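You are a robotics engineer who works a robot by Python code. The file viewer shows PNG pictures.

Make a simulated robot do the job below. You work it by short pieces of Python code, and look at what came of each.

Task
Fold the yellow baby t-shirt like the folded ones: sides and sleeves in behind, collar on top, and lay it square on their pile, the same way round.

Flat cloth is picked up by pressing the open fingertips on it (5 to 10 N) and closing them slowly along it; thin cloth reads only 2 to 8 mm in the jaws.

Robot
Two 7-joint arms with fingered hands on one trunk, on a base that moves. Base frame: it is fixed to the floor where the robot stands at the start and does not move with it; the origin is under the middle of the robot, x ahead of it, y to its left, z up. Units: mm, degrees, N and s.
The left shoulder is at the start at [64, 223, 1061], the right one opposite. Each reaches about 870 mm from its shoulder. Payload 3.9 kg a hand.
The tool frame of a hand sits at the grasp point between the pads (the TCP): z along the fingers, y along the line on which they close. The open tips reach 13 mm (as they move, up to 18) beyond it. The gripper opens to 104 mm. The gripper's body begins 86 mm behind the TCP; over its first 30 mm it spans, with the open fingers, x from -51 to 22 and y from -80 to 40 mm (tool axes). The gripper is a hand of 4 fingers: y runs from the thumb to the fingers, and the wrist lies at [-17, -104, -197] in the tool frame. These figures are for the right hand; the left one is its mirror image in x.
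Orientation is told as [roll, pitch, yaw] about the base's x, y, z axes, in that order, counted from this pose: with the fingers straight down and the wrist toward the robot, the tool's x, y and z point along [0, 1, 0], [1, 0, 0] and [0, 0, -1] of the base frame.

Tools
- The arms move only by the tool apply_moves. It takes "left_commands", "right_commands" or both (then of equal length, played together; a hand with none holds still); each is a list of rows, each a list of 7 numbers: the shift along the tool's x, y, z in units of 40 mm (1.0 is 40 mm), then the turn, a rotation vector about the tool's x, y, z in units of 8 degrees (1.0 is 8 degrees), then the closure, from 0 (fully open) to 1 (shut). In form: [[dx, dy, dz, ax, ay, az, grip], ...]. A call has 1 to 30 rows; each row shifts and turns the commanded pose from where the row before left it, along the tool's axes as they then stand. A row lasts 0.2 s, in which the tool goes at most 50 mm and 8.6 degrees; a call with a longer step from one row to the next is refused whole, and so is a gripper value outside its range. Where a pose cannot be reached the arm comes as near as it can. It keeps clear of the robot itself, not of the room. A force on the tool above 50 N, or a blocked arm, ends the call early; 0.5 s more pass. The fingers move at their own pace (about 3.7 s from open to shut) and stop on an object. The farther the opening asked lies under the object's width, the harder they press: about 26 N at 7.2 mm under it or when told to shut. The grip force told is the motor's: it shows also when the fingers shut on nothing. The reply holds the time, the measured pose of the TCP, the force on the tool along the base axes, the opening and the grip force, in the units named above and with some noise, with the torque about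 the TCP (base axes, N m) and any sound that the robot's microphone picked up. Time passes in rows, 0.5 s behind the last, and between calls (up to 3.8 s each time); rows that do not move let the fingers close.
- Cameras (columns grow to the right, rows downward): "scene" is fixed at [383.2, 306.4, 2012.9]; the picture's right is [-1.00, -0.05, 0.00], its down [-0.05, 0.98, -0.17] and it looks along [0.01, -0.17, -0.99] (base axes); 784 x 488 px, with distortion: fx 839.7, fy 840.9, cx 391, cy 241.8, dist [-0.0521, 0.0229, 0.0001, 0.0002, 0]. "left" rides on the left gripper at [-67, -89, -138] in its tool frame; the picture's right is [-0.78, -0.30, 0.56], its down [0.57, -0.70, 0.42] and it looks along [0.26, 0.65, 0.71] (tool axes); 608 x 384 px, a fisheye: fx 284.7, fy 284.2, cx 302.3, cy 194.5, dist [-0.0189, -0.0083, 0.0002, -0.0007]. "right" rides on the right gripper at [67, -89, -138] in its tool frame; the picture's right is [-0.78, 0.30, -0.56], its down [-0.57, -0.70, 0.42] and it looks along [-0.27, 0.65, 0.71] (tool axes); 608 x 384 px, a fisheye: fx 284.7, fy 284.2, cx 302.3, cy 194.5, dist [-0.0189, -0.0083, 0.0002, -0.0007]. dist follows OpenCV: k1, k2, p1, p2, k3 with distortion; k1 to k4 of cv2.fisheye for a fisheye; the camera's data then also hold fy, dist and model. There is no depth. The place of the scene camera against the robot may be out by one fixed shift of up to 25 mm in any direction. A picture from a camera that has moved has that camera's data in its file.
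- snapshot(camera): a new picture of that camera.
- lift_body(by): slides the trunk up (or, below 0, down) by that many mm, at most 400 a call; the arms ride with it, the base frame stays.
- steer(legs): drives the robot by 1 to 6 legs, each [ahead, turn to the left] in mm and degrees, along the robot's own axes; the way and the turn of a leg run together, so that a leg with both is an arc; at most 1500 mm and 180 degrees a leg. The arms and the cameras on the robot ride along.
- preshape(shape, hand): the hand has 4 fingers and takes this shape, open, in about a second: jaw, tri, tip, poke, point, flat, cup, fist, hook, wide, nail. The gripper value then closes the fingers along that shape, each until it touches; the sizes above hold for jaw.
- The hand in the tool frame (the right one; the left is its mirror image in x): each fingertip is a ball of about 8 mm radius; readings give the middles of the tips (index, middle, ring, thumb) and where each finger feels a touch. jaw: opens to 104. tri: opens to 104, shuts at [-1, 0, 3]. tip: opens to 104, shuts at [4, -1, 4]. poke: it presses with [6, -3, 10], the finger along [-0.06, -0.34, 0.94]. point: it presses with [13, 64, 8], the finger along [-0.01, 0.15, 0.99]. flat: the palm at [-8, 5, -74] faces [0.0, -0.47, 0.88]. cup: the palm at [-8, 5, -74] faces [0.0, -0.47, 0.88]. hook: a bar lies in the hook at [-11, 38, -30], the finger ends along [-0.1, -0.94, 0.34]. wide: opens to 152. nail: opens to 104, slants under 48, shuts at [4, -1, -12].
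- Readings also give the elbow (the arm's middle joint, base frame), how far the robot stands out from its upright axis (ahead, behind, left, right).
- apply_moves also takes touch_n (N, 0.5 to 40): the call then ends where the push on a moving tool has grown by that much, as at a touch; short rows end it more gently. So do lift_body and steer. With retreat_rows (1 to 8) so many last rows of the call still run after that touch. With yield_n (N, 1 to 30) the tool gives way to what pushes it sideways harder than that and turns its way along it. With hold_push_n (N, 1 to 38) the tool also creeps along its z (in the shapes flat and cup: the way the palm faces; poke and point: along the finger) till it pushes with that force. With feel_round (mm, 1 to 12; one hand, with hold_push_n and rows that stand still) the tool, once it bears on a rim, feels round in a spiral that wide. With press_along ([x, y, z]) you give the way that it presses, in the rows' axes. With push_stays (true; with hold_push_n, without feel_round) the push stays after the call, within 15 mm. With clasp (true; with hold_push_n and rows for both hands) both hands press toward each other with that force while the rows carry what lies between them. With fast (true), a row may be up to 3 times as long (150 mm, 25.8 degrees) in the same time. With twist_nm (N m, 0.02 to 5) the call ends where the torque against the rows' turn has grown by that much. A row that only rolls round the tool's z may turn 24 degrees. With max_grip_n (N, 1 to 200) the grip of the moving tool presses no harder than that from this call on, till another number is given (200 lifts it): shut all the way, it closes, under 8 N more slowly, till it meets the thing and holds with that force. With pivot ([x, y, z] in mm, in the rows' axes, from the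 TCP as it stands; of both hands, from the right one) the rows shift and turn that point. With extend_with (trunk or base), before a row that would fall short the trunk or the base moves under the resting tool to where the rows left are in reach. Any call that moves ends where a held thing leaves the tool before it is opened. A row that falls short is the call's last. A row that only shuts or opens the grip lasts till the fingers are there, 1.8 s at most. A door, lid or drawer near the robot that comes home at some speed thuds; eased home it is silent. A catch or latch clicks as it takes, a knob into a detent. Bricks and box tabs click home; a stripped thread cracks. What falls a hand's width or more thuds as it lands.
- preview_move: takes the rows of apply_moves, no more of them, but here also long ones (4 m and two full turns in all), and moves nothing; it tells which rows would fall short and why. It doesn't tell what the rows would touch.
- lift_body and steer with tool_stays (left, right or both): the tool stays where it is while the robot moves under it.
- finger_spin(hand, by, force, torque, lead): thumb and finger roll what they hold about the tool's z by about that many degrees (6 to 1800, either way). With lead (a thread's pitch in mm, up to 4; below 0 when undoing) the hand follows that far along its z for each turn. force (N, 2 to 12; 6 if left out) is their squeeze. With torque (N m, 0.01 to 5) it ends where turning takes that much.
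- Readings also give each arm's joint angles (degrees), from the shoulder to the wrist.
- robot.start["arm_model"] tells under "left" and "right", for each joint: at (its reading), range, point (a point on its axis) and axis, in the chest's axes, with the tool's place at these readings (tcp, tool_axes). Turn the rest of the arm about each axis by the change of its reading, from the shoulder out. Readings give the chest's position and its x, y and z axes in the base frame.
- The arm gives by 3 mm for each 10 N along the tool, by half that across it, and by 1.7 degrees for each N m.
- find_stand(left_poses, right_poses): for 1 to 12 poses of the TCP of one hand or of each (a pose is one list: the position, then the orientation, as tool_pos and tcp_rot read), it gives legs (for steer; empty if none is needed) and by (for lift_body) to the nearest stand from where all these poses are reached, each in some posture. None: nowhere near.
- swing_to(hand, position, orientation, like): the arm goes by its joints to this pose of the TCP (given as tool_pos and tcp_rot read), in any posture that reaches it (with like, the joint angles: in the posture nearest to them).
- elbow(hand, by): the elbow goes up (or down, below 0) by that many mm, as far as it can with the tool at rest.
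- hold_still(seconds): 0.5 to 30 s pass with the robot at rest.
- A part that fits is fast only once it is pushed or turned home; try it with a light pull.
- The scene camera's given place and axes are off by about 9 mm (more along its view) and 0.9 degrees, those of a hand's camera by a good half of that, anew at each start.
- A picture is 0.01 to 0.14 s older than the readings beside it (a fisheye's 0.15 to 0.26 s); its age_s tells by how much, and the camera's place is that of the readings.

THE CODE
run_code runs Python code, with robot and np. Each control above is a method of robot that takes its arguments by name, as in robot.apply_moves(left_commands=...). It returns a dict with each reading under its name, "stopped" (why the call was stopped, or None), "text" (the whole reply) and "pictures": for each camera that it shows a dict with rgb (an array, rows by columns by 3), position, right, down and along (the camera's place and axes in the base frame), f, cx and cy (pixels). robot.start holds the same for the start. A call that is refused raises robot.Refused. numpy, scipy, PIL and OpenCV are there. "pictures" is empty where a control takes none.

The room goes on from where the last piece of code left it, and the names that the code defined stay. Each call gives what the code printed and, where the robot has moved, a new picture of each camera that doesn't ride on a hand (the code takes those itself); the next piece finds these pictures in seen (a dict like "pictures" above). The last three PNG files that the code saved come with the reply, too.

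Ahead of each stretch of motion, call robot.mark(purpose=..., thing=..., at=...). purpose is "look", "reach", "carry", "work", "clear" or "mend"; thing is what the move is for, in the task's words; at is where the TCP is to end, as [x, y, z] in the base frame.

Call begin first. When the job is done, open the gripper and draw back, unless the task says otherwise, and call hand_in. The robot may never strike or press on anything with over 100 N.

Request:
begin()

```text
The code runs in /workdir/runs/start0.
time: 0.0
left_tool_pos: [361.8, 489.8, 983.5]
left_tcp_rot: [0.3, -0.1, 0.4]
left_ft_force: [0.0, 0.0, 0.0]
left_wrist_torque: [0.0, 0.0, 0.0]
left_finger_gap: 103.7
left_grasp_force: 0.2
left_shape: jaw
left_fingertips: [[-12.4, 59.3, 2.4], [11.0, 60.4, 3.8], [34.9, 60.4, 0.1], [0.2, -60.5, 0.8]]
left_joint angles: [-16.3, 55.3, 56.5, 133.0, 76.9, -102.0, 9.9]
left_elbow: [19.8, 473.1, 920.1]
right_tool_pos: [503.3, 8.9, 1043.3]
right_tcp_rot: [0.1, 0.1, 0.5]
right_ft_force: [0.0, 0.0, 0.0]
right_wrist_torque: [0.0, 0.0, 0.0]
right_finger_gap: 103.7
right_grasp_force: 0.0
right_shape: jaw
right_fingertips: [[11.6, 59.6, 3.0], [-10.7, 60.4, 3.9], [-35.6, 59.0, 0.4], [0.2, -60.4, 1.3]]
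right_joint angles: [94.8, 50.5, -55.6, 102.2, -107.4, 96.5, -111.8]
right_elbow: [343.0, -337.1, 1159.0]
trunk travel left (down, up): [-513.0, 427.0]
robot x, y, heading: [-2.1, -2.7, -0.0]
stands out: [580.0, 240.0, 540.0, 410.0]
chest position: [0.2, 0.2, 1060.2]
chest axes: [[1.0, 0.0, -0.0001], [0.0, 1.0, -0.0001], [0.0001, 0.0001, 1.0]]
at 0 s; pictures: scene
```

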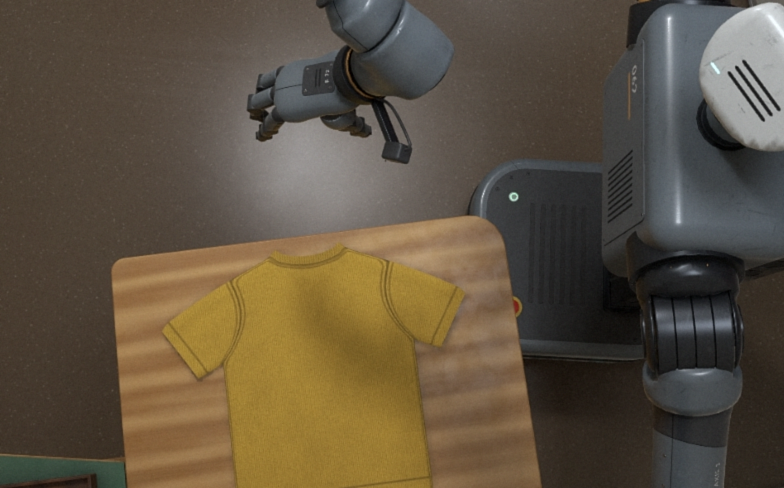

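```python
from PIL import Image
import numpy as np, cv2
print(robot.start.keys())
print(robot.start['text'])
def sv(p,name,scale=1):
    im=Image.fromarray(p['rgb'])
    if scale!=1: im=im.resize((int(im.width*scale),int(im.height*scale)),Image.LANCZOS)
    im.save(name)
P={}
for c in ['scene','left','right']:
    r=robot.snapshot(camera=c)
    P[c]=r['pictures'][c]
    print(c,{k:v for k,v in P[c].items() if k!='rgb'})
    sv(P[c],c+'.png',2)
print(robot.start['arm_model'])
```

```text
dict_keys(['stopped', 'text', 'time', 'left_tool_pos', 'left_tcp_rot', 'left_ft_force', 'left_wrist_torque', 'left_finger_gap', 'left_grasp_force', 'left_shape', 'left_fingertips', 'left_joint angles', 'left_elbow', 'right_tool_pos', 'right_tcp_rot', 'right_ft_force', 'right_wrist_torque', 'right_finger_gap', 'right_grasp_force', 'right_shape', 'right_fingertips', 'right_joint angles', 'right_elbow', 'trunk travel left (down, up)', 'robot x, y, heading', 'stands out', 'chest position', 'chest axes', 'pictures', 'arm_model'])
time: 0.0
left_tool_pos: [361.8, 489.8, 983.5]
left_tcp_rot: [0.3, -0.1, 0.4]
left_ft_force: [0.0, 0.0, 0.0]
left_wrist_torque: [0.0, 0.0, 0.0]
left_finger_gap: 103.7
left_grasp_force: 0.2
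left_shape: jaw
left_fingertips: [[-12.4, 59.3, 2.4], [11.0, 60.4, 3.8], [34.9, 60.4, 0.1], [0.2, -60.5, 0.8]]
left_joint angles: [-16.3, 55.3, 56.5, 133.0, 76.9, -102.0, 9.9]
left_elbow: [19.8, 473.1, 920.1]
right_tool_pos: [503.3, 8.9, 1043.3]
right_tcp_rot: [0.1, 0.1, 0.5]
right_ft_force: [0.0, 0.0, 0.0]
right_wrist_torque: [0.0, 0.0, 0.0]
right_finger_gap: 103.7
right_grasp_force: 0.0
right_shape: jaw
right_fingertips: [[11.6, 59.6, 3.0], [-10.7, 60.4, 3.9], [-35.6, 59.0, 0.4], [0.2, -60.4, 1.3]]
right_joint angles: [94.8, 50.5, -55.6, 102.2, -107.4, 96.5, -111.8]
right_elbow: [343.0, -337.1, 1159.0]
trunk travel left (down, up): [-513.0, 427.0]
robot x, y, heading: [-2.1, -2.7, -0.0]
stands out: [580.0, 240.0, 540.0, 410.0]
chest position: [0.2, 0.2, 1060.2]
chest axes: [[1.0, 0.0, -0.0001], [0.0, 1.0, -0.0001], [0.0001, 0.0001, 1.0]]
scene {'position': array([ 383.2,  306.4, 2012.9]), 'right': array([-0.9985, -0.0548,  0.    ]), 'down': array([-0.054 ,  0.9846, -0.166 ]), 'along': array([ 0.0091, -0.1657, -0.9861]), 'f': 839.7, 'cx': 391.0, 'cy': 241.8, 'fy': 840.9, 'dist': array([-0.0521,  0.0229,  0.0001,  0.0002,  0.    ]), 'model': 'radial', 'age_s': 0.09}
left {'position': array([ 272.8,  421.1, 1119.7]), 'right': array([-0.2913, -0.775 , -0.5607]), 'down': array([-0.7042,  0.5705, -0.4225]), 'along': array([ 0.6475,  0.2718, -0.712 ]), 'f': 284.7, 'cx': 302.3, 'cy': 194.5, 'fy': 284.2, 'dist': array([-0.0189, -0.0083,  0.0002, -0.0007]), 'model': 'fisheye', 'age_s': 0.189}
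right {'position': array([ 414.6,   75. , 1181. ]), 'right': array([ 0.303 , -0.7734,  0.5567]), 'down': array([-0.6977, -0.578 , -0.4233]), 'along': array([ 0.6492, -0.2602, -0.7148]), 'f': 284.7, 'cx': 302.3, 'cy': 194.5, 'fy': 284.2, 'dist': array([-0.0189, -0.0083,  0.0002, -0.0007]), 'model': 'fisheye', 'age_s': 0.194}
{'left': {'at': [-16.33, 55.26, 56.46, 133.03, 76.92, -102.02, 9.93], 'range': [[-66.0, 170.0], [-23.0, 147.0], [-147.0, 147.0], [2.0, 144.0], [-164.0, 164.0], [-115.0, 115.0], [-172.0, 172.0]], 'point': [[69.9, 153.4, 0.1], [64.1, 222.7, 0.9], [44.9, 293.1, -45.9], [20.2, 473.3, -139.7], [99.3, 483.2, -59.6], [256.7, 504.7, 120.1], [289.9, 505.1, 76.2]], 'axis': [[0.0, -0.9553, -0.2957], [0.9597, 0.0831, -0.2685], [0.2213, -0.8124, 0.5395], [0.7042, -0.2496, -0.6647], [-0.6441, 0.1692, -0.746], [-0.1315, -0.9852, -0.1098], [-0.6029, -0.0085, 0.7978]], 'slides': [False, False, False, False, False, False, False], 'tcp': [361.5, 489.7, -76.4], 'tool_axes': [[-0.0061, 1.0, 0.006], [1.0, 0.0061, 0.0014], [0.0014, 0.006, -1.0]]}, 'right': {'at': [94.79, 50.48, -55.62, 102.18, -107.42, 96.5, -111.79], 'range': [[-66.0, 170.0], [-23.0, 147.0], [-147.0, 147.0], [2.0, 144.0], [-164.0, 164.0], [-115.0, 115.0], [-172.0, 172.0]], 'point': [[69.9, -153.7, 0.1], [90.3, -216.6, 21.3], [162.6, -260.3, 41.2], [343.2, -337.4, 98.6], [393.9, -246.0, 141.7], [398.9, -9.4, 180.1], [432.0, -9.0, 136.1]], 'axis': [[0.0, -0.9554, 0.2954], [0.0837, -0.2944, -0.952], [0.8329, -0.5038, 0.229], [-0.378, -0.2157, 0.9003], [0.2194, 0.9239, 0.3135], [-0.745, 0.3661, -0.5576], [0.6011, 0.0058, -0.7992]], 'slides': [False, False, False, False, False, False, False], 'tcp': [503.1, 8.5, -16.6], 'tool_axes': [[-0.0079, 1.0, 0.0013], [1.0, 0.0079, -0.0009], [-0.0009, 0.0013, -1.0]]}}
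at 0 s; pictures: scene.png, left.png, right.png
```

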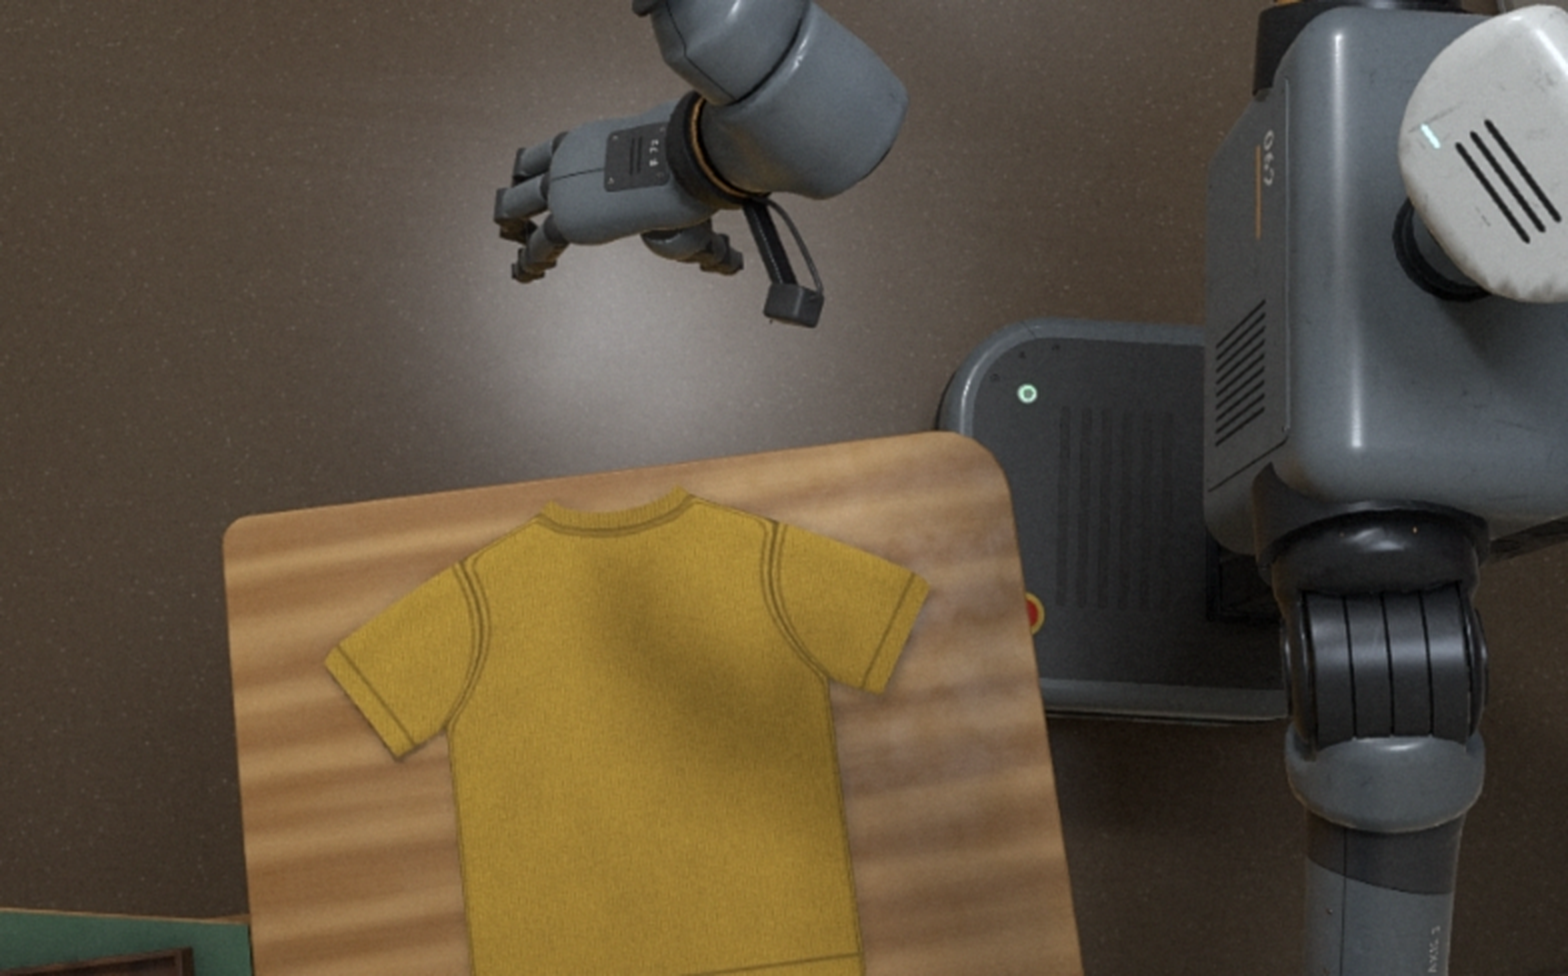

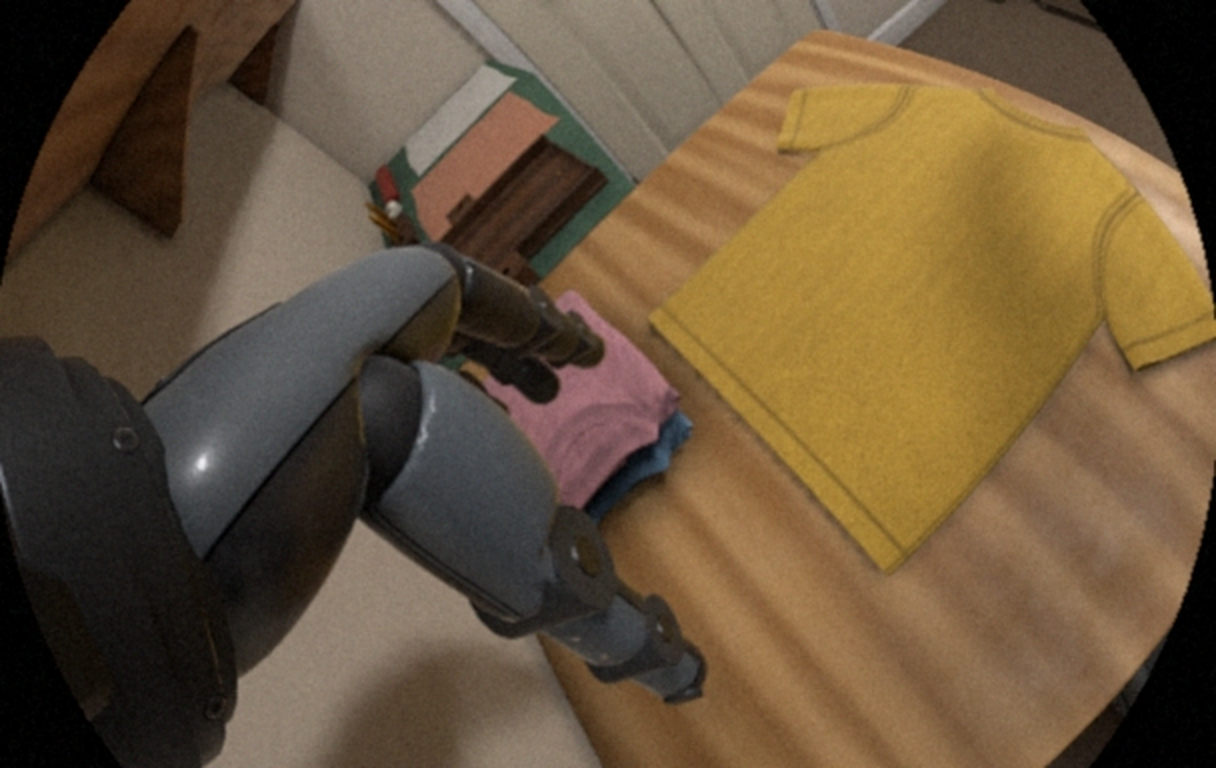

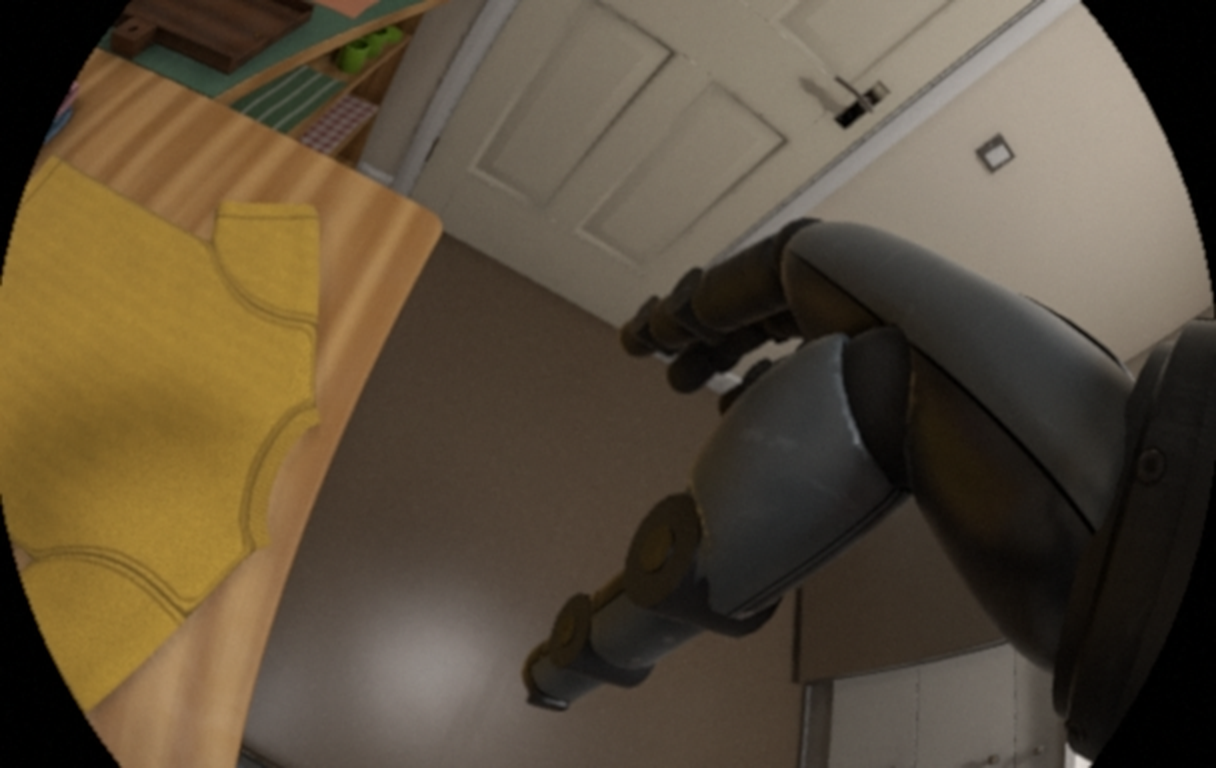

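```python
def ray(p,uv):
    uv=np.array(uv,float).reshape(-1,1,2)
    K=np.array([[p['f'],0,p['cx']],[0,p['fy'],p['cy']],[0,0,1]])
    if p['model']=='fisheye':
        x=(uv[:,0,0]-p['cx'])/p['f']; y=(uv[:,0,1]-p['cy'])/p['fy']
        td=np.hypot(x,y); t=td.copy(); k=p['dist']
        for _ in range(20):
            t=t-(t*(1+k[0]*t**2+k[1]*t**4+k[2]*t**6+k[3]*t**8)-td)/(1+3*k[0]*t**2+5*k[1]*t**4+7*k[2]*t**6+9*k[3]*t**8)
        s=np.sin(t)/np.maximum(td,1e-9)
        d=np.stack([x*s,y*s,np.cos(t)],1)
    else:
        n=cv2.undistortPoints(uv,K,np.array(p['dist']))[:,0]
        d=np.c_[n,np.ones(len(n))]
    R=np.stack([p['right'],p['down'],p['along']],0)
    d=d@R
    return d/np.linalg.norm(d,axis=1,keepdims=True)
def proj(p,X):
    X=np.array(X,float).reshape(-1,3)
    R=np.stack([p['right'],p['down'],p['along']],0)
    c=(X-p['position'])@R.T
    k=p['dist']
    if p['model']=='fisheye':
        r=np.hypot(c[:,0],c[:,1]); t=np.arctan2(r,c[:,2])
        td=t*(1+k[0]*t**2+k[1]*t**4+k[2]*t**6+k[3]*t**8)
        s=td/np.maximum(r,1e-9)
        u=p['f']*c[:,0]*s+p['cx']; v=p['fy']*c[:,1]*s+p['cy']
        u[t>1.4]=-1e4
    else:
        x=c[:,0]/c[:,2]; y=c[:,1]/c[:,2]; r2=x*x+y*y
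        f=1+k[0]*r2+k[1]*r2**2+k[4]*r2**3
        xd=x*f+2*k[2]*x*y+k[3]*(r2+2*x*x); yd=y*f+k[2]*(r2+2*y*y)+2*k[3]*x*y
        u=p['f']*xd+p['cx']; v=p['fy']*yd+p['cy']
    return np.stack([u,v],1)
def onz(p,uv,z):
    d=ray(p,uv); t=(z-p['position'][2])/d[:,2]
    return p['position']+d*t[:,None]
def tri(obs):
    A=np.zeros((3,3)); b=np.zeros(3)
    for p,uv in obs:
        d=ray(p,uv)[0]; M=np.eye(3)-np.outer(d,d); A+=M; b+=M@p['position']
    X=np.linalg.solve(A,b)
    return X,[round(float(np.linalg.norm(np.cross(X-p['position'],ray(p,uv)[0]))),1) for p,uv in obs]
np.set_printoptions(precision=1,suppress=True)
h=lambda u,v:((u-0.5)/2,(v-0.5)/2)
S,L,Rr=P['scene'],P['left'],P['right']
pts={
'far sleeve top':[(S,h(325,660)),(L,h(792,90)),(Rr,h(318,207))],
'far sleeve bot':[(S,h(400,759)),(L,h(778,151)),(Rr,h(220,202))],
'far pit':[(S,h(447,729)),(Rr,h(213,243))],
'near sleeve bot':[(S,h(883,693)),(L,h(1135,369))],
'near pit':[(S,h(830,681)),(L,h(1105,315))],
'collar far':[(S,h(549,501)),(L,h(988,88)),(Rr,h(319,425))],
'collar near':[(S,h(682,488)),(L,h(1085,128)),(Rr,h(268,543))],
'far hem':[(L,h(649,320)),(Rr,h(52,156))],
'table corner':[(S,h(228,523)),(L,h(820,30)),(Rr,h(441,220))],
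}
for k,o in pts.items():
    print(k,*tri(o))
    if len(o)==3: print('    LR',*tri(o[1:]))
```

```text
far sleeve top [718.2 247.1 811.6] [4.5, 1.7, 4.6]
    LR [725.  245.7 807.6] [0.5, 0.5]
far sleeve bot [657.4 311.9 811.9] [5.5, 2.2, 4.9]
    LR [661.2 309.6 810.1] [2.0, 2.0]
far pit [629.1 290.4 801.9] [5.4, 5.4]
near sleeve bot [320.9 254.2 834.4] [5.4, 5.4]
near pit [356.5 247.6 837.6] [3.6, 3.6]
collar far [567.8 124.7 808.8] [4.8, 5.7, 4.2]
    LR [573.1 122.6 804.8] [3.7, 3.7]
collar near [474.1 108.5 813.4] [7.9, 4.0, 5.9]
    LR [479.7 104.8 809.1] [1.3, 1.3]
far hem [580.9 482.5 816.1] [0.8, 0.8]
table corner [796.7 154.1 807.9] [0.7, 2.8, 3.0]
    LR [797.6 153.6 807.4] [2.9, 2.9]
at 0 s; pictures: none, as the robot has not moved
```

```python
from PIL import ImageDraw
def ortho(p,z,x0=150,x1=900,y0=0,y1=900,s=1.3,name=None,grid=50,marks=None):
    # picture: right = -x, down = +y (like the scene camera)
    W=int((x1-x0)*s); H=int((y1-y0)*s)
    xs=x1-(np.arange(W)+.5)/s; ys=y0+(np.arange(H)+.5)/s
    X,Y=np.meshgrid(xs,ys)
    uv=proj(p,np.c_[X.ravel(),Y.ravel(),np.full(X.size,z)]).astype(np.float32)
    im=cv2.remap(p['rgb'],uv[:,0].reshape(H,W),uv[:,1].reshape(H,W),cv2.INTER_CUBIC)
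    raw=im.copy()
    im=Image.fromarray(im); d=ImageDraw.Draw(im,'RGBA')
    if grid:
        for x in range(int(np.ceil(x0/grid)*grid),int(x1)+1,grid):
            u=(x1-x)*s; d.line([u,0,u,H],fill=(255,255,255,50)); d.text((u+2,2),str(x),fill=(0,255,255,255))
        for y in range(int(np.ceil(y0/grid)*grid),int(y1)+1,grid):
            v=(y-y0)*s; d.line([0,v,W,v],fill=(255,255,255,50)); d.text((2,v+2),str(y),fill=(0,255,255,255))
    if marks:
        for poly in marks:
            q=[((x1-a[0])*s,(a[1]-y0)*s) for a in poly]
            if len(q)>1: d.line(q,fill=(255,0,0,200))
            else: d.ellipse([q[0][0]-3,q[0][1]-3,q[0][0]+3,q[0][1]+3],outline=(255,0,0,255))
    if name: im.save(name)
    return raw
ortho(L,810,name='oL.png'); ortho(S,810,y1=600,name='oS.png'); ortho(Rr,810,y1=700,name='oR.png')
```

```text
at 0 s; pictures: oL.png, oS.png, oR.png
```

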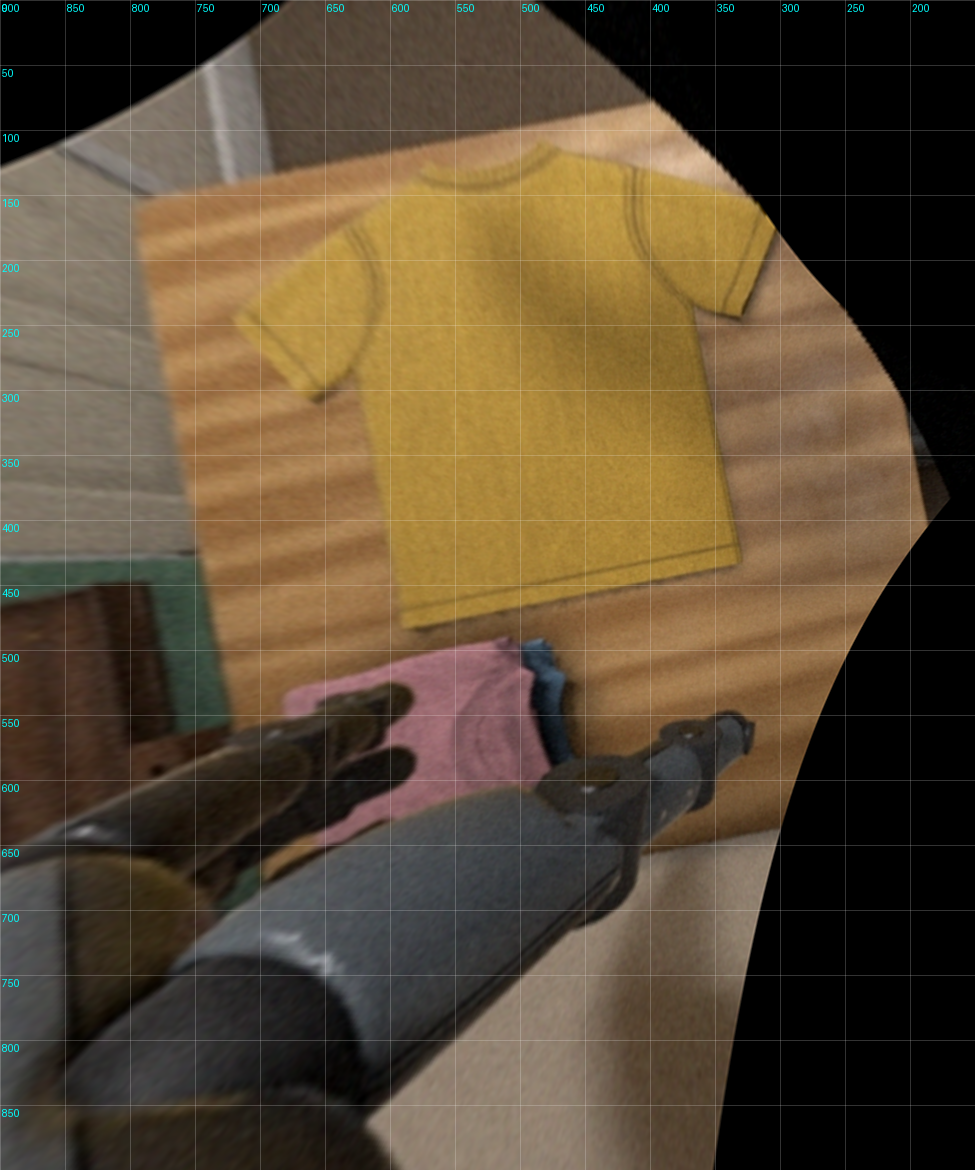

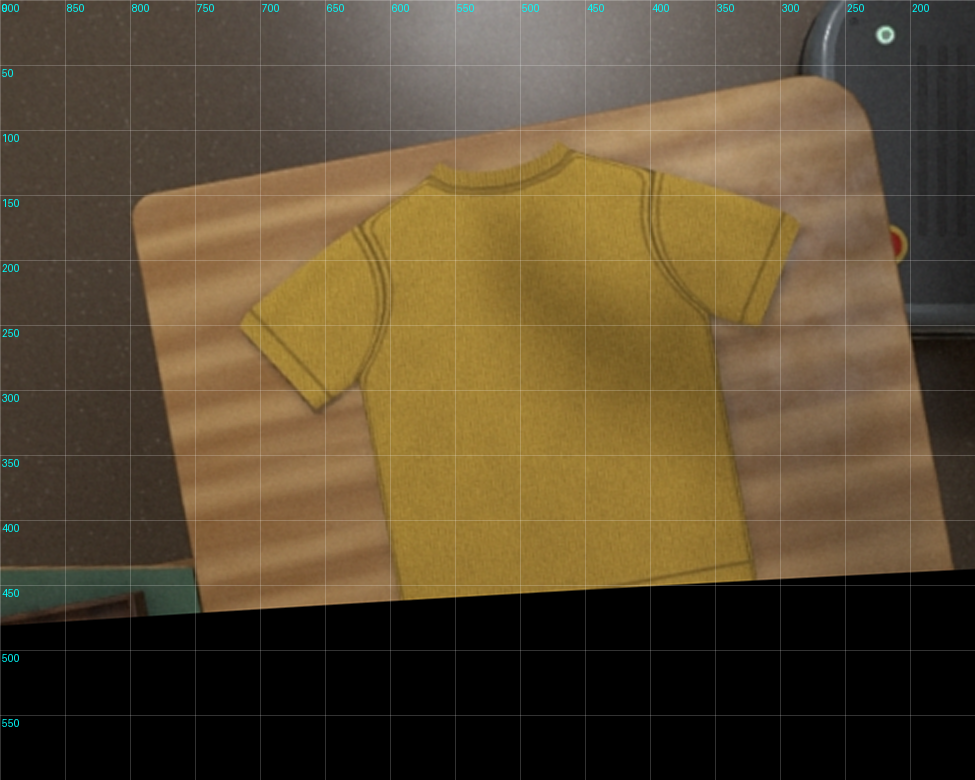

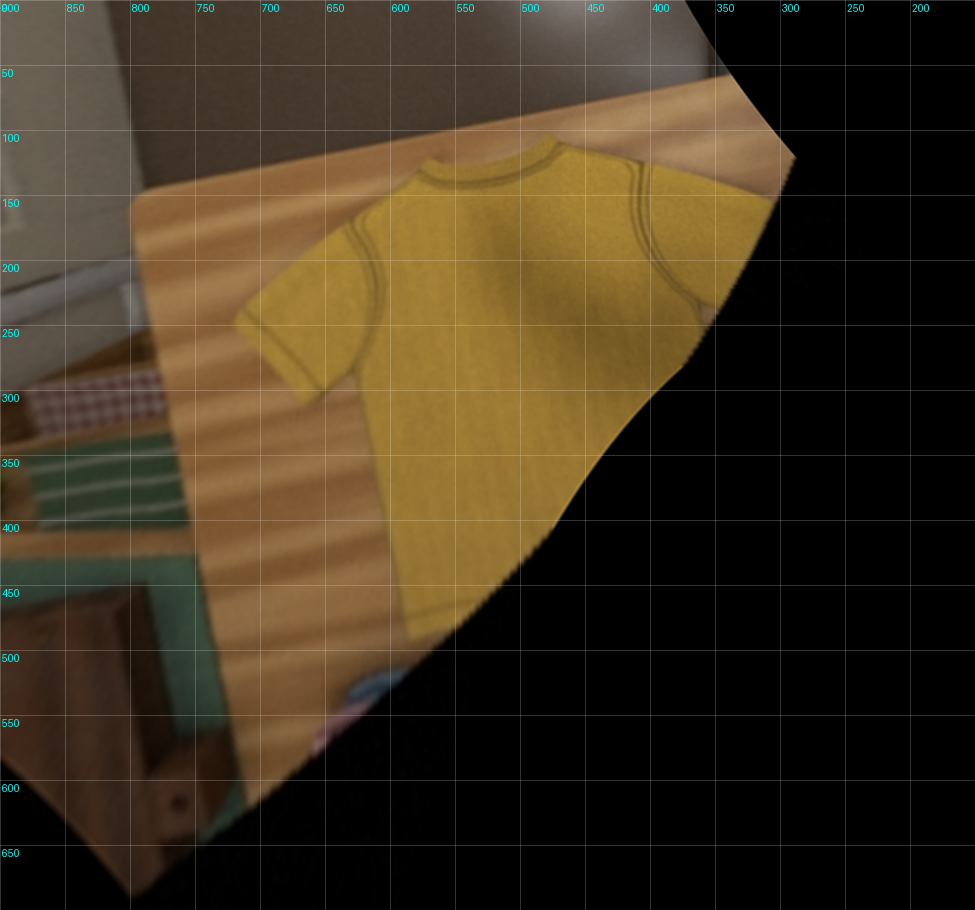

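```python
def snap(c,n=4):
    ps=[robot.snapshot(camera=c)['pictures'][c] for _ in range(n)]
    p=dict(ps[-1]); p['rgb']=np.mean([q['rgb'].astype(float) for q in ps],0).round().astype(np.uint8)
    return p
L0=snap('left',8); S0=snap('scene',8); R0=snap('right',8)
def crop(p,box,s,name,gain=1.0):
    a=np.clip(p['rgb'].astype(float)*gain,0,255).astype(np.uint8)
    im=Image.fromarray(a).crop(box); im=im.resize((int(im.width*s),int(im.height*s)),Image.BICUBIC); im.save(name)
crop(L0,(200,120,380,280),6,'a.png',1.3)
crop(S0,(150,220,480,400),4,'b.png',1.3)
crop(R0,(0,0,240,384),3,'c.png',1.4)
```

```text
at 0 s; pictures: a.png, b.png, c.png
```

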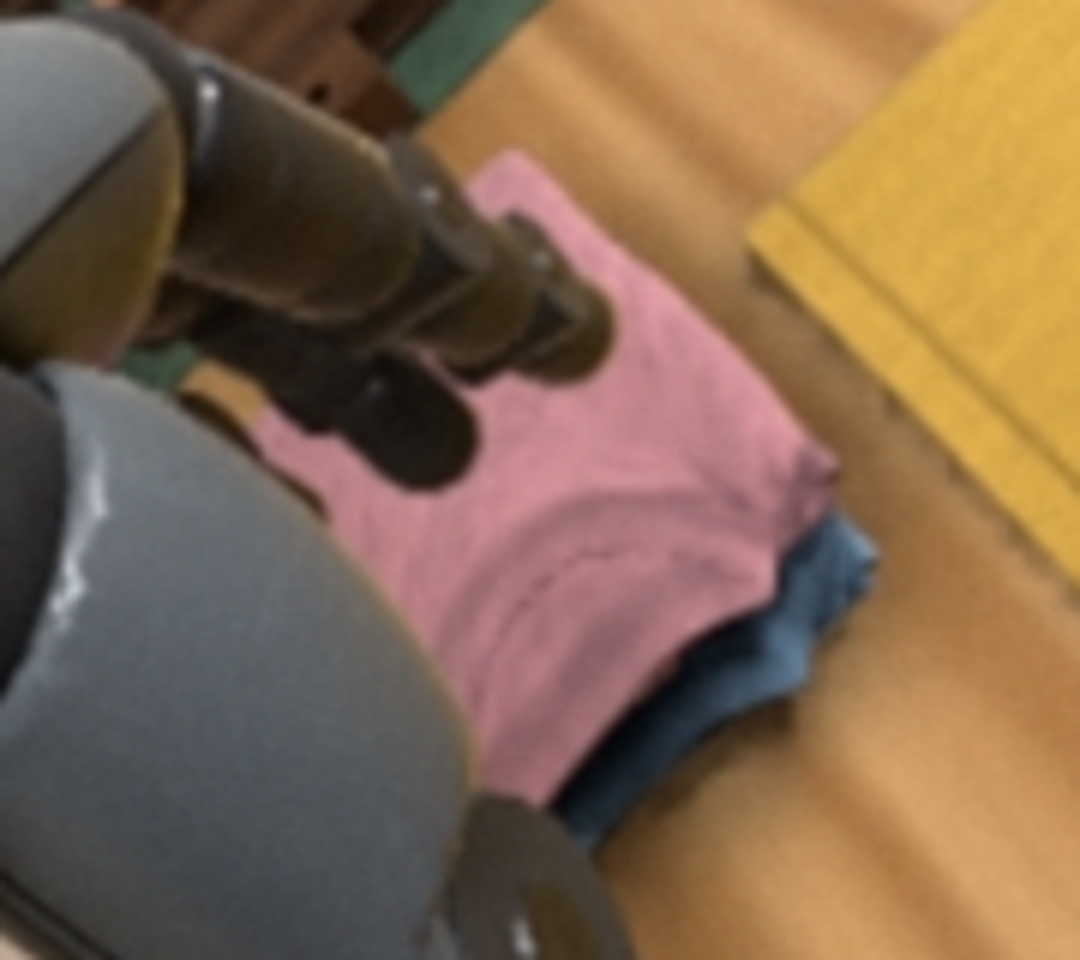

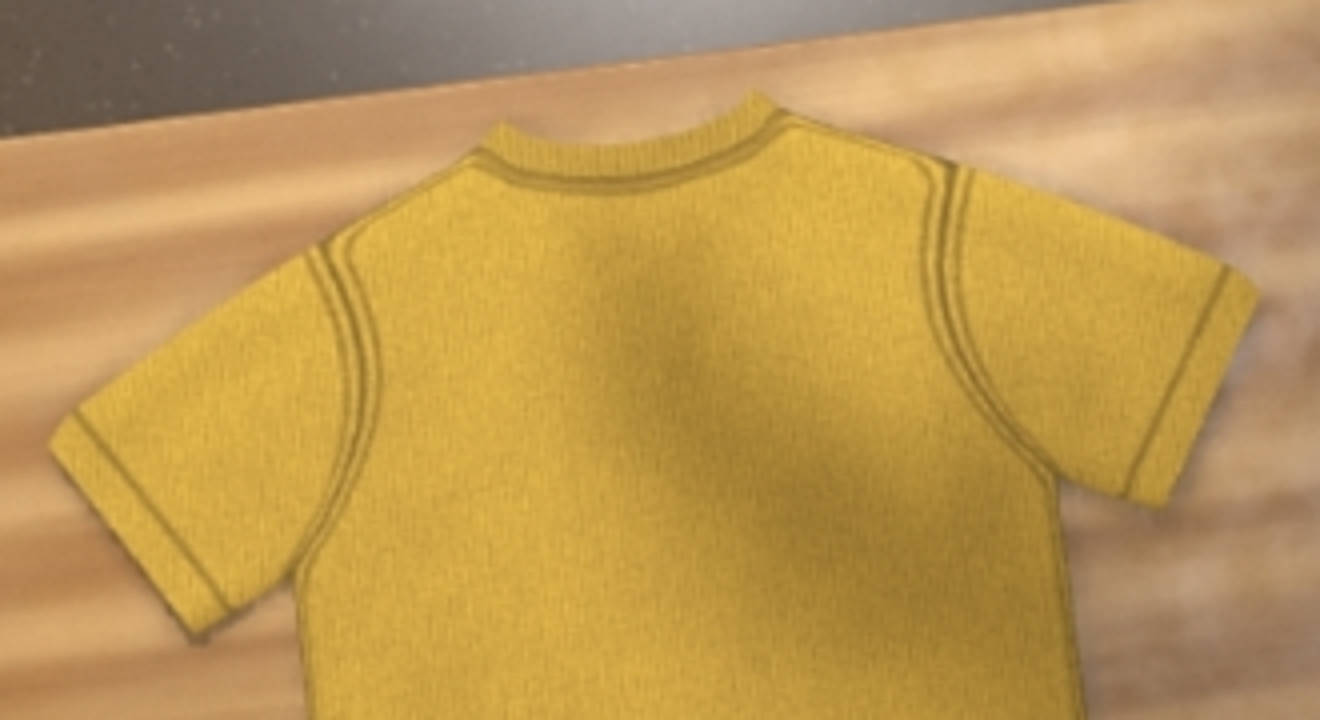

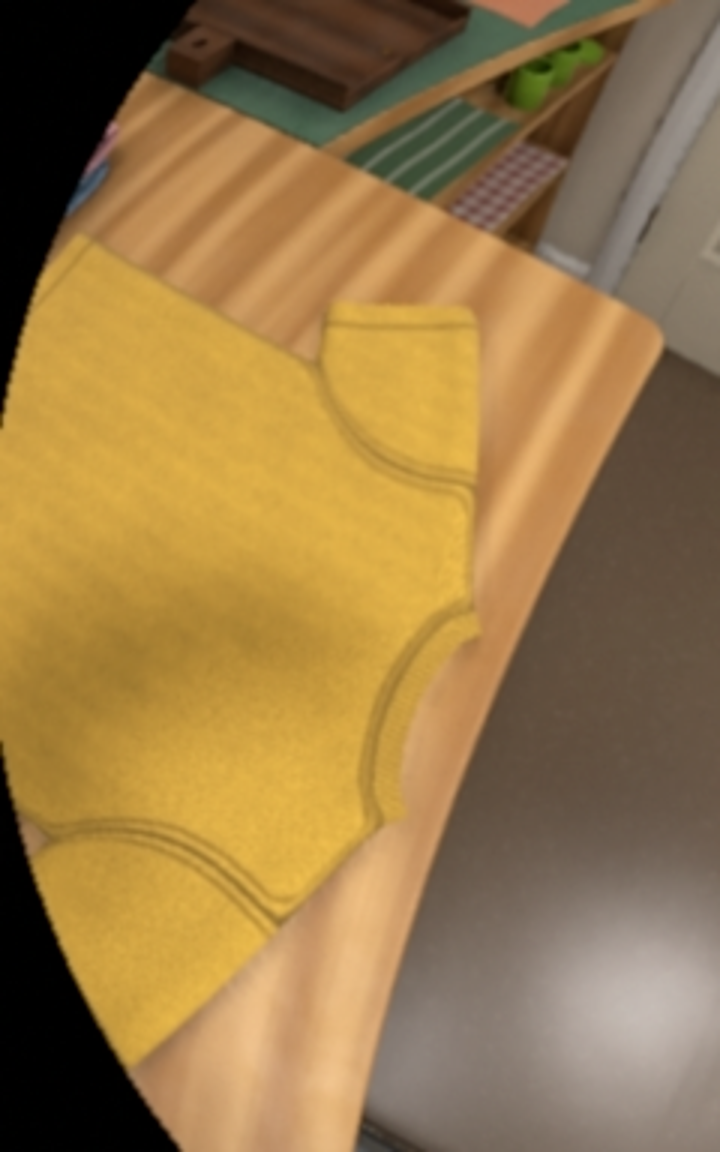

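```python
a=lambda u,v:(200+u/6-.5,120+v/6-.5)
c=lambda u,v:(u/3-.5,v/3-.5)
print(tri([(L0,a(513,148)),(R0,c(114,123))]))
print(tri([(L0,a(745,232)),(R0,c(80,233))]))
for z in (830,840,850,860):
    print(z, onz(L0,[a(513,148),a(838,468),a(775,590),a(540,810),a(250,425),a(680,650),a(520,520)],z)[:,:2].tolist().__repr__()[:0], np.round(onz(L0,[a(513,148),a(838,468),a(775,590),a(540,810),a(250,425),a(680,650),a(520,520)],z)[:,:2]).tolist())
print('blue',onz(L0,[a(878,560),a(835,512),a(800,685),a(595,850)],825))
ortho(L0,845,x0=400,x1=720,y0=440,y1=720,s=3.5,name='a.png',grid=20)
ortho(L0,810,x0=270,x1=750,y0=80,y1=520,s=2.5,name='b.png',grid=20)
ortho(S0,810,x0=270,x1=750,y0=80,y1=520,s=2.5,name='c.png',grid=20)
```

```text
(array([629.7, 519.4, 850.8]), [2.0, 2.0])
(array([581.8, 481.4, 818.1]), [0.3, 0.3])
830  [[654.0, 526.0], [494.0, 486.0], [477.0, 511.0], [463.0, 581.0], [631.0, 636.0], [478.0, 536.0], [537.0, 562.0]]
840  [[641.0, 522.0], [486.0, 484.0], [470.0, 507.0], [456.0, 576.0], [619.0, 628.0], [471.0, 532.0], [527.0, 557.0]]
850  [[628.0, 518.0], [478.0, 482.0], [463.0, 504.0], [450.0, 570.0], [606.0, 621.0], [464.0, 528.0], [518.0, 552.0]]
860  [[614.0, 515.0], [471.0, 479.0], [456.0, 501.0], [443.0, 565.0], [594.0, 614.0], [456.0, 524.0], [509.0, 547.0]]
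blue [[471.4 488.6 825. ]
 [488.2 492.3 825. ]
 [456.3 515.8 825. ]
 [449.4 574.1 825. ]]
at 0 s; pictures: a.png, b.png, c.png
```

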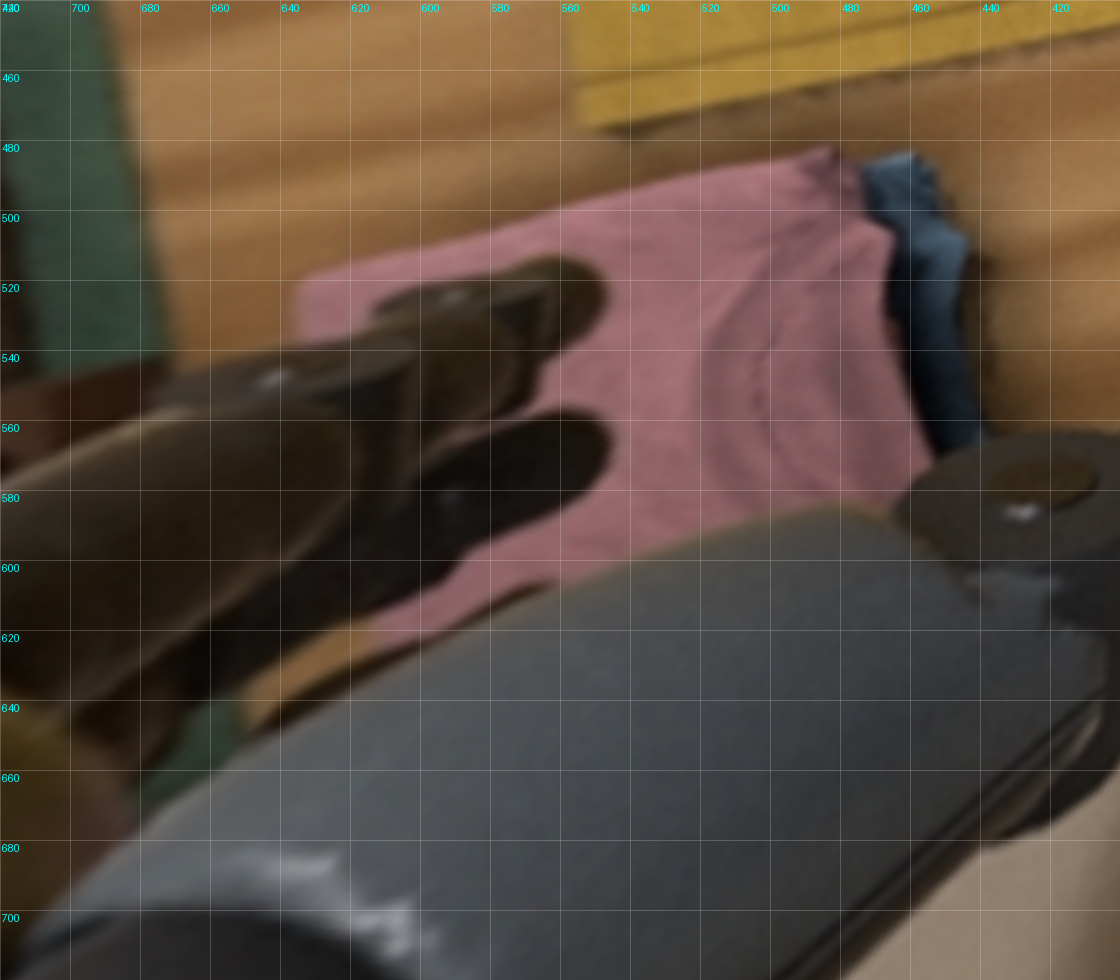

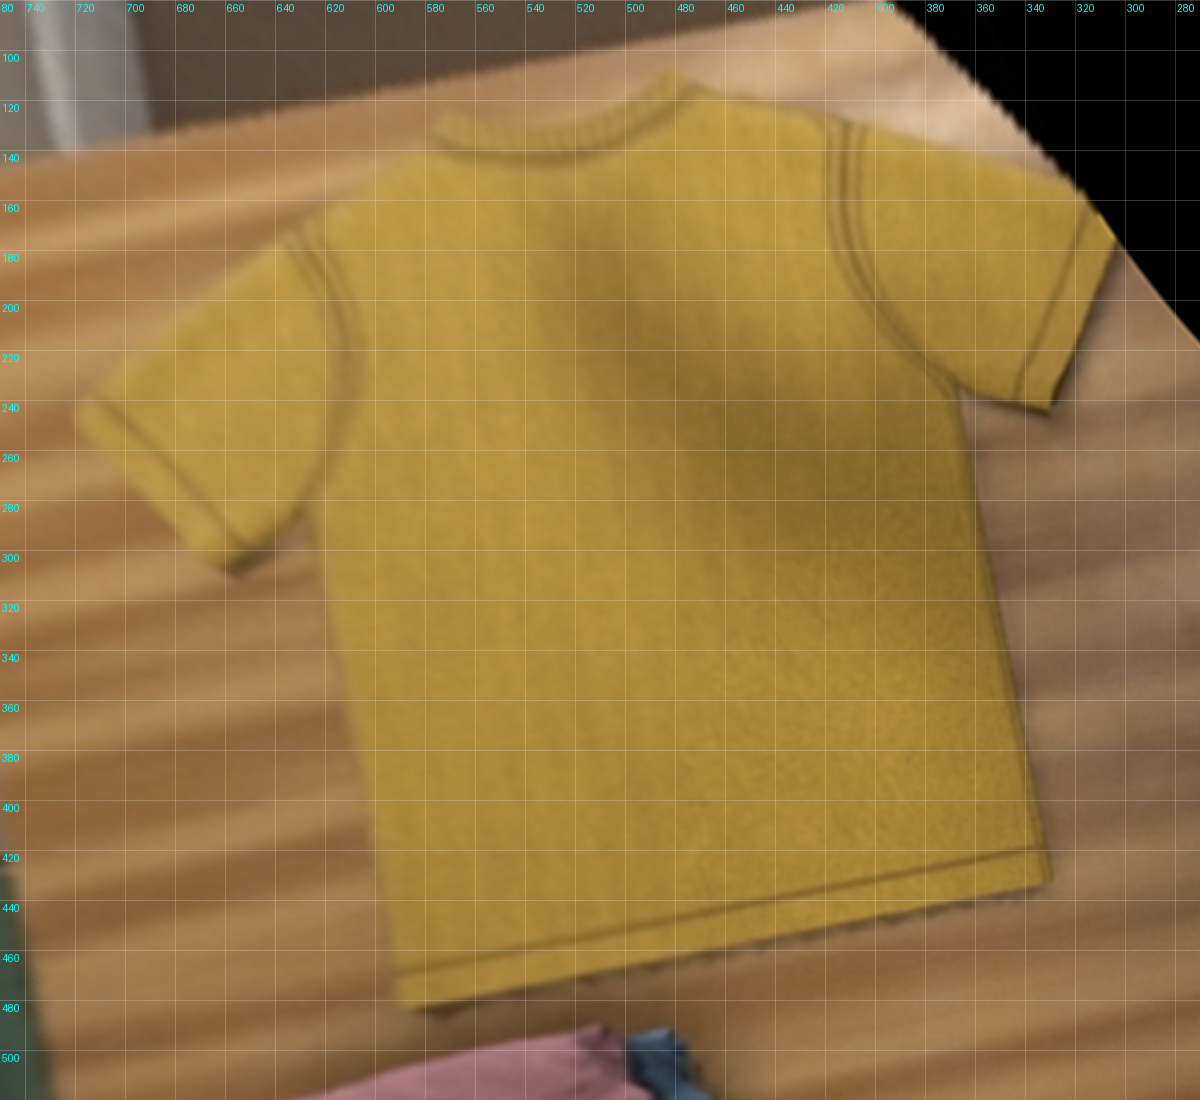

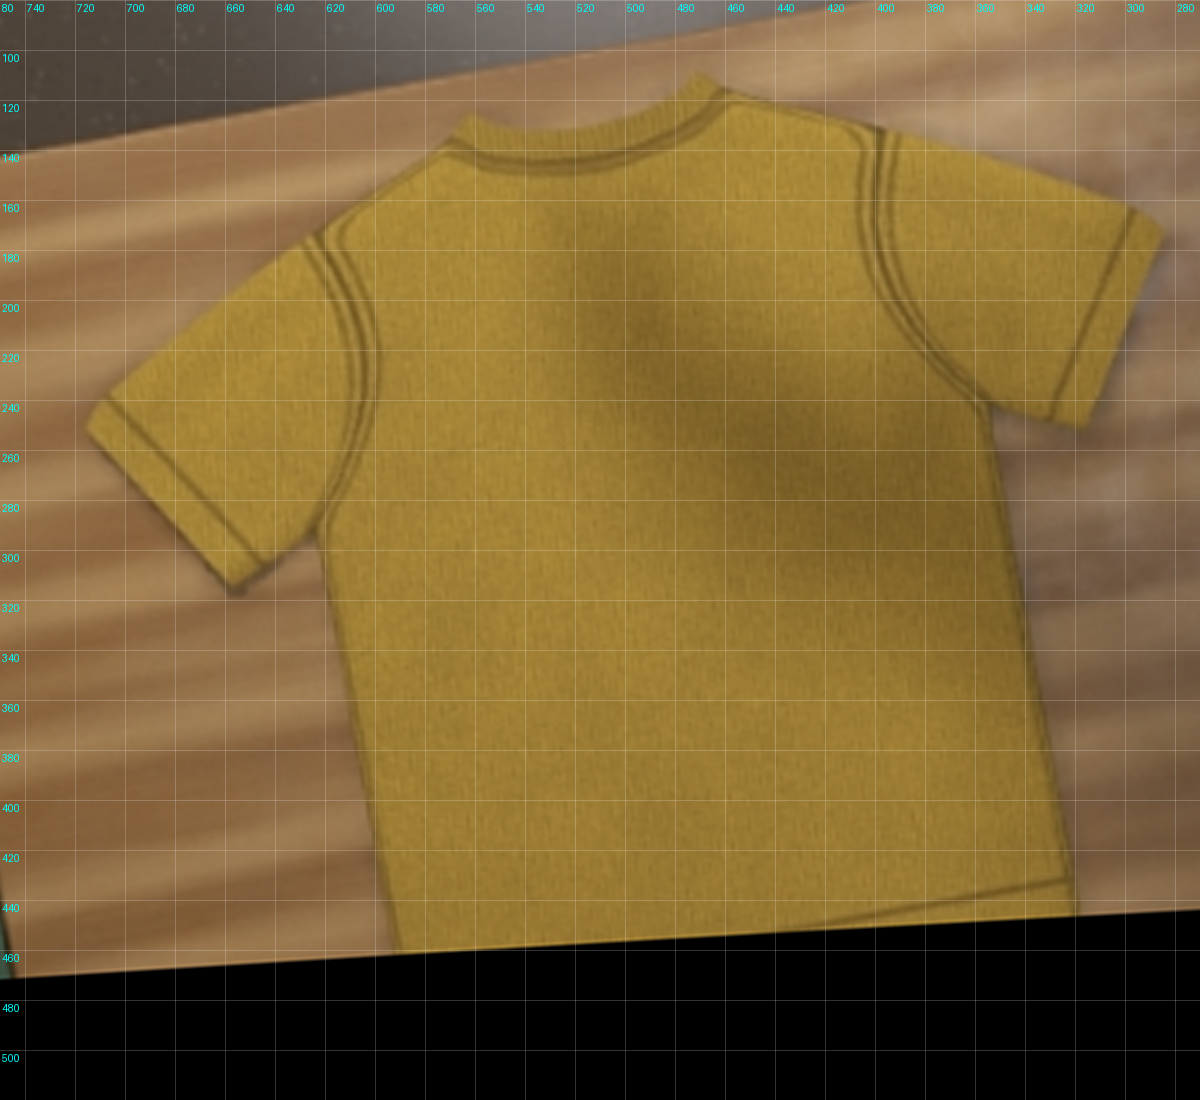

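```python
from scipy.spatial.transform import Rotation as Ro, Slerp
RB=np.array([[0,1,0],[1,0,0],[0,0,-1.]]).T
def Rm(rpy): return Ro.from_euler('xyz',rpy,degrees=True).as_matrix()@RB
def rpy(R): return Ro.from_matrix(R@RB.T).as_euler('xyz',degrees=True)
last=robot.snapshot(camera='scene')
print(last.keys())
ST=robot.start
def pose(r,hand): return np.array(r[hand+'_tool_pos'],float),Rm(r[hand+'_tcp_rot'])
def rows_from(p0,R0_,seq):
    out=[];p,R=np.array(p0,float),R0_
    for q,Q,g in seq:
        d=R.T@(np.array(q)-p)/40; w=Ro.from_matrix(R.T@Q).as_rotvec(degrees=True)/8
        out.append([*map(float,d),*map(float,w),float(np.clip(g,0,1))]); p,R=np.array(q,float),Q
    return out
TH=10.4
U=np.array([np.cos(np.radians(TH)),np.sin(np.radians(TH)),0]); V=np.array([-U[1],U[0],0]); O=np.array([523.,116.,0])
def W(u,v,z): return O+u*U+v*V+np.array([0,0,z])
for name,lp,rp in [('far',[*W(112,318,815),0,0,TH],[*W(170,105,815),0,0,TH]),
                   ('far yaw25',[*W(112,318,815),0,0,TH],[*W(170,105,815),0,0,25]),
                   ('near',[*W(-112,318,815),0,0,TH],[*W(-170,105,815),0,0,TH])]:
    r=robot.find_stand(left_poses=[lp],right_poses=[rp]); print(name,np.array(lp),np.array(rp),r['text'])
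    l=rows_from(*pose(ST,'left'),[(lp[:3],Rm(lp[3:]),.55)]); rr=rows_from(*pose(ST,'right'),[(rp[:3],Rm(rp[3:]),.55)])
    r=robot.preview_move(left_commands=l,right_commands=rr); print(r)
```

```text
dict_keys(['stopped', 'text', 'taken', 'pictures'])
far [575.8 449.  815.    0.    0.   10.4] [671.3 250.  815.    0.    0.   10.4] legs: [[0.0, 26.6], [167.7, 0.0], [0.0, -26.6]]
by: 0.0
{'stopped': None, 'text': "right hand would fall short: row 1 (row 1: the arm would meet the robot's body; short by 26.0 mm and 1.0 degrees; no clear posture reaches the last pose from here; it does with the base 100.0 mm ahead and 0.0 to the left; it does with the tool turned by [25.0, -17.0, 0.0] degrees about the base axes; with extend_with the robot looks for a place from which the rows are in reach)\nleft fingertips at the last pose, as now bent (base frame): [[636.0, 448.0, 812.0], [633.0, 471.0, 811.0], [628.0, 494.0, 815.0], [517.0, 438.0, 814.0]]\nright fingertips at the last pose, as now bent (base frame): [[727.0, 272.0, 812.0], [732.0, 249.0, 811.0], [736.0, 226.0, 815.0], [612.0, 239.0, 814.0]]", 'right hand would fall short': "row 1 (row 1: the arm would meet the robot's body; short by 26.0 mm and 1.0 degrees; no clear posture reaches the last pose from here; it does with the base 100.0 mm ahead and 0.0 to the left; it does with the tool turned by [25.0, -17.0, 0.0] degrees about the base axes; with extend_with the robot looks for a place from which the rows are in reach)", 'left fingertips at the last pose, as now bent (base frame)': [[636.0, 448.0, 812.0], [633.0, 471.0, 811.0], [628.0, 494.0, 815.0], [517.0, 438.0, 814.0]], 'right fingertips at the last pose, as now bent (base frame)': [[727.0, 272.0, 812.0], [732.0, 249.0, 811.0], [736.0, 226.0, 815.0], [612.0, 239.0, 814.0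]], 'pictures': {}}
far yaw25 [575.8 449.  815.    0.    0.   10.4] [671.3 250.  815.    0.    0.   25. ] legs: [[0.0, 26.6], [167.7, 0.0], [0.0, -26.6]]
by: 0.0
{'stopped': None, 'text': "right hand would fall short: row 1 (row 1: the arm would meet the robot's body; short by 16.0 mm and 1.0 degrees; no clear posture reaches the last pose from here; it does with the base 100.0 mm ahead and 0.0 to the left; it does with the tool turned by [28.0, -10.0, 0.0] degrees about the base axes; with extend_with the robot looks for a place from which the rows are in reach)\nleft fingertips at the last pose, as now bent (base frame): [[636.0, 448.0, 812.0], [633.0, 471.0, 811.0], [628.0, 494.0, 815.0], [517.0, 438.0, 814.0]]\nright fingertips at the last pose, as now bent (base frame): [[720.0, 285.0, 812.0], [731.0, 265.0, 811.0], [740.0, 243.0, 815.0], [617.0, 224.0, 814.0]]", 'right hand would fall short': "row 1 (row 1: the arm would meet the robot's body; short by 16.0 mm and 1.0 degrees; no clear posture reaches the last pose from here; it does with the base 100.0 mm ahead and 0.0 to the left; it does with the tool turned by [28.0, -10.0, 0.0] degrees about the base axes; with extend_with the robot looks for a place from which the rows are in reach)", 'left fingertips at the last pose, as now bent (base frame)': [[636.0, 448.0, 812.0], [633.0, 471.0, 811.0], [628.0, 494.0, 815.0], [517.0, 438.0, 814.0]], 'right fingertips at the last pose, as now bent (base frame)': [[720.0, 285.0, 812.0], [731.0, 265.0, 811.0], [740.0, 243.0, 815.0], [617.0, 224.0, 814.0]], 'pictures': {}}
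near [355.4 408.6 815.    0.    0.   10.4] [336.8 188.6 815.    0.    0.   10.4] legs: []
by: 0.0
{'stopped': None, 'text': 'left hand would fall short: row 1 (row 1: joint 1, 4 at its end (1 is at the shoulder); short by 88.0 mm and 4.0 degrees; another posture of the arm reaches the last pose; with extend_with the robot looks for a place from which the rows are in reach)\nleft fingertips at the last pose, as now bent (base frame): [[415.0, 407.0, 812.0], [412.0, 430.0, 811.0], [408.0, 454.0, 815.0], [296.0, 398.0, 814.0]]\nright fingertips at the last pose, as now bent (base frame): [[393.0, 211.0, 812.0], [398.0, 188.0, 811.0], [401.0, 164.0, 815.0], [278.0, 178.0, 814.0]]', 'left hand would fall short': 'row 1 (row 1: joint 1, 4 at its end (1 is at the shoulder); short by 88.0 mm and 4.0 degrees; another posture of the arm reaches the last pose; with extend_with the robot looks for a place from which the rows are in reach)', 'left fingertips at the last pose, as now bent (base frame)': [[415.0, 407.0, 812.0], [412.0, 430.0, 811.0], [408.0, 454.0, 815.0], [296.0, 398.0, 814.0]], 'right fingertips at the last pose, as now bent (base frame)': [[393.0, 211.0, 812.0], [398.0, 188.0, 811.0], [401.0, 164.0, 815.0], [278.0, 178.0, 814.0]], 'pictures': {}}
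at 0 s; pictures: scene
```

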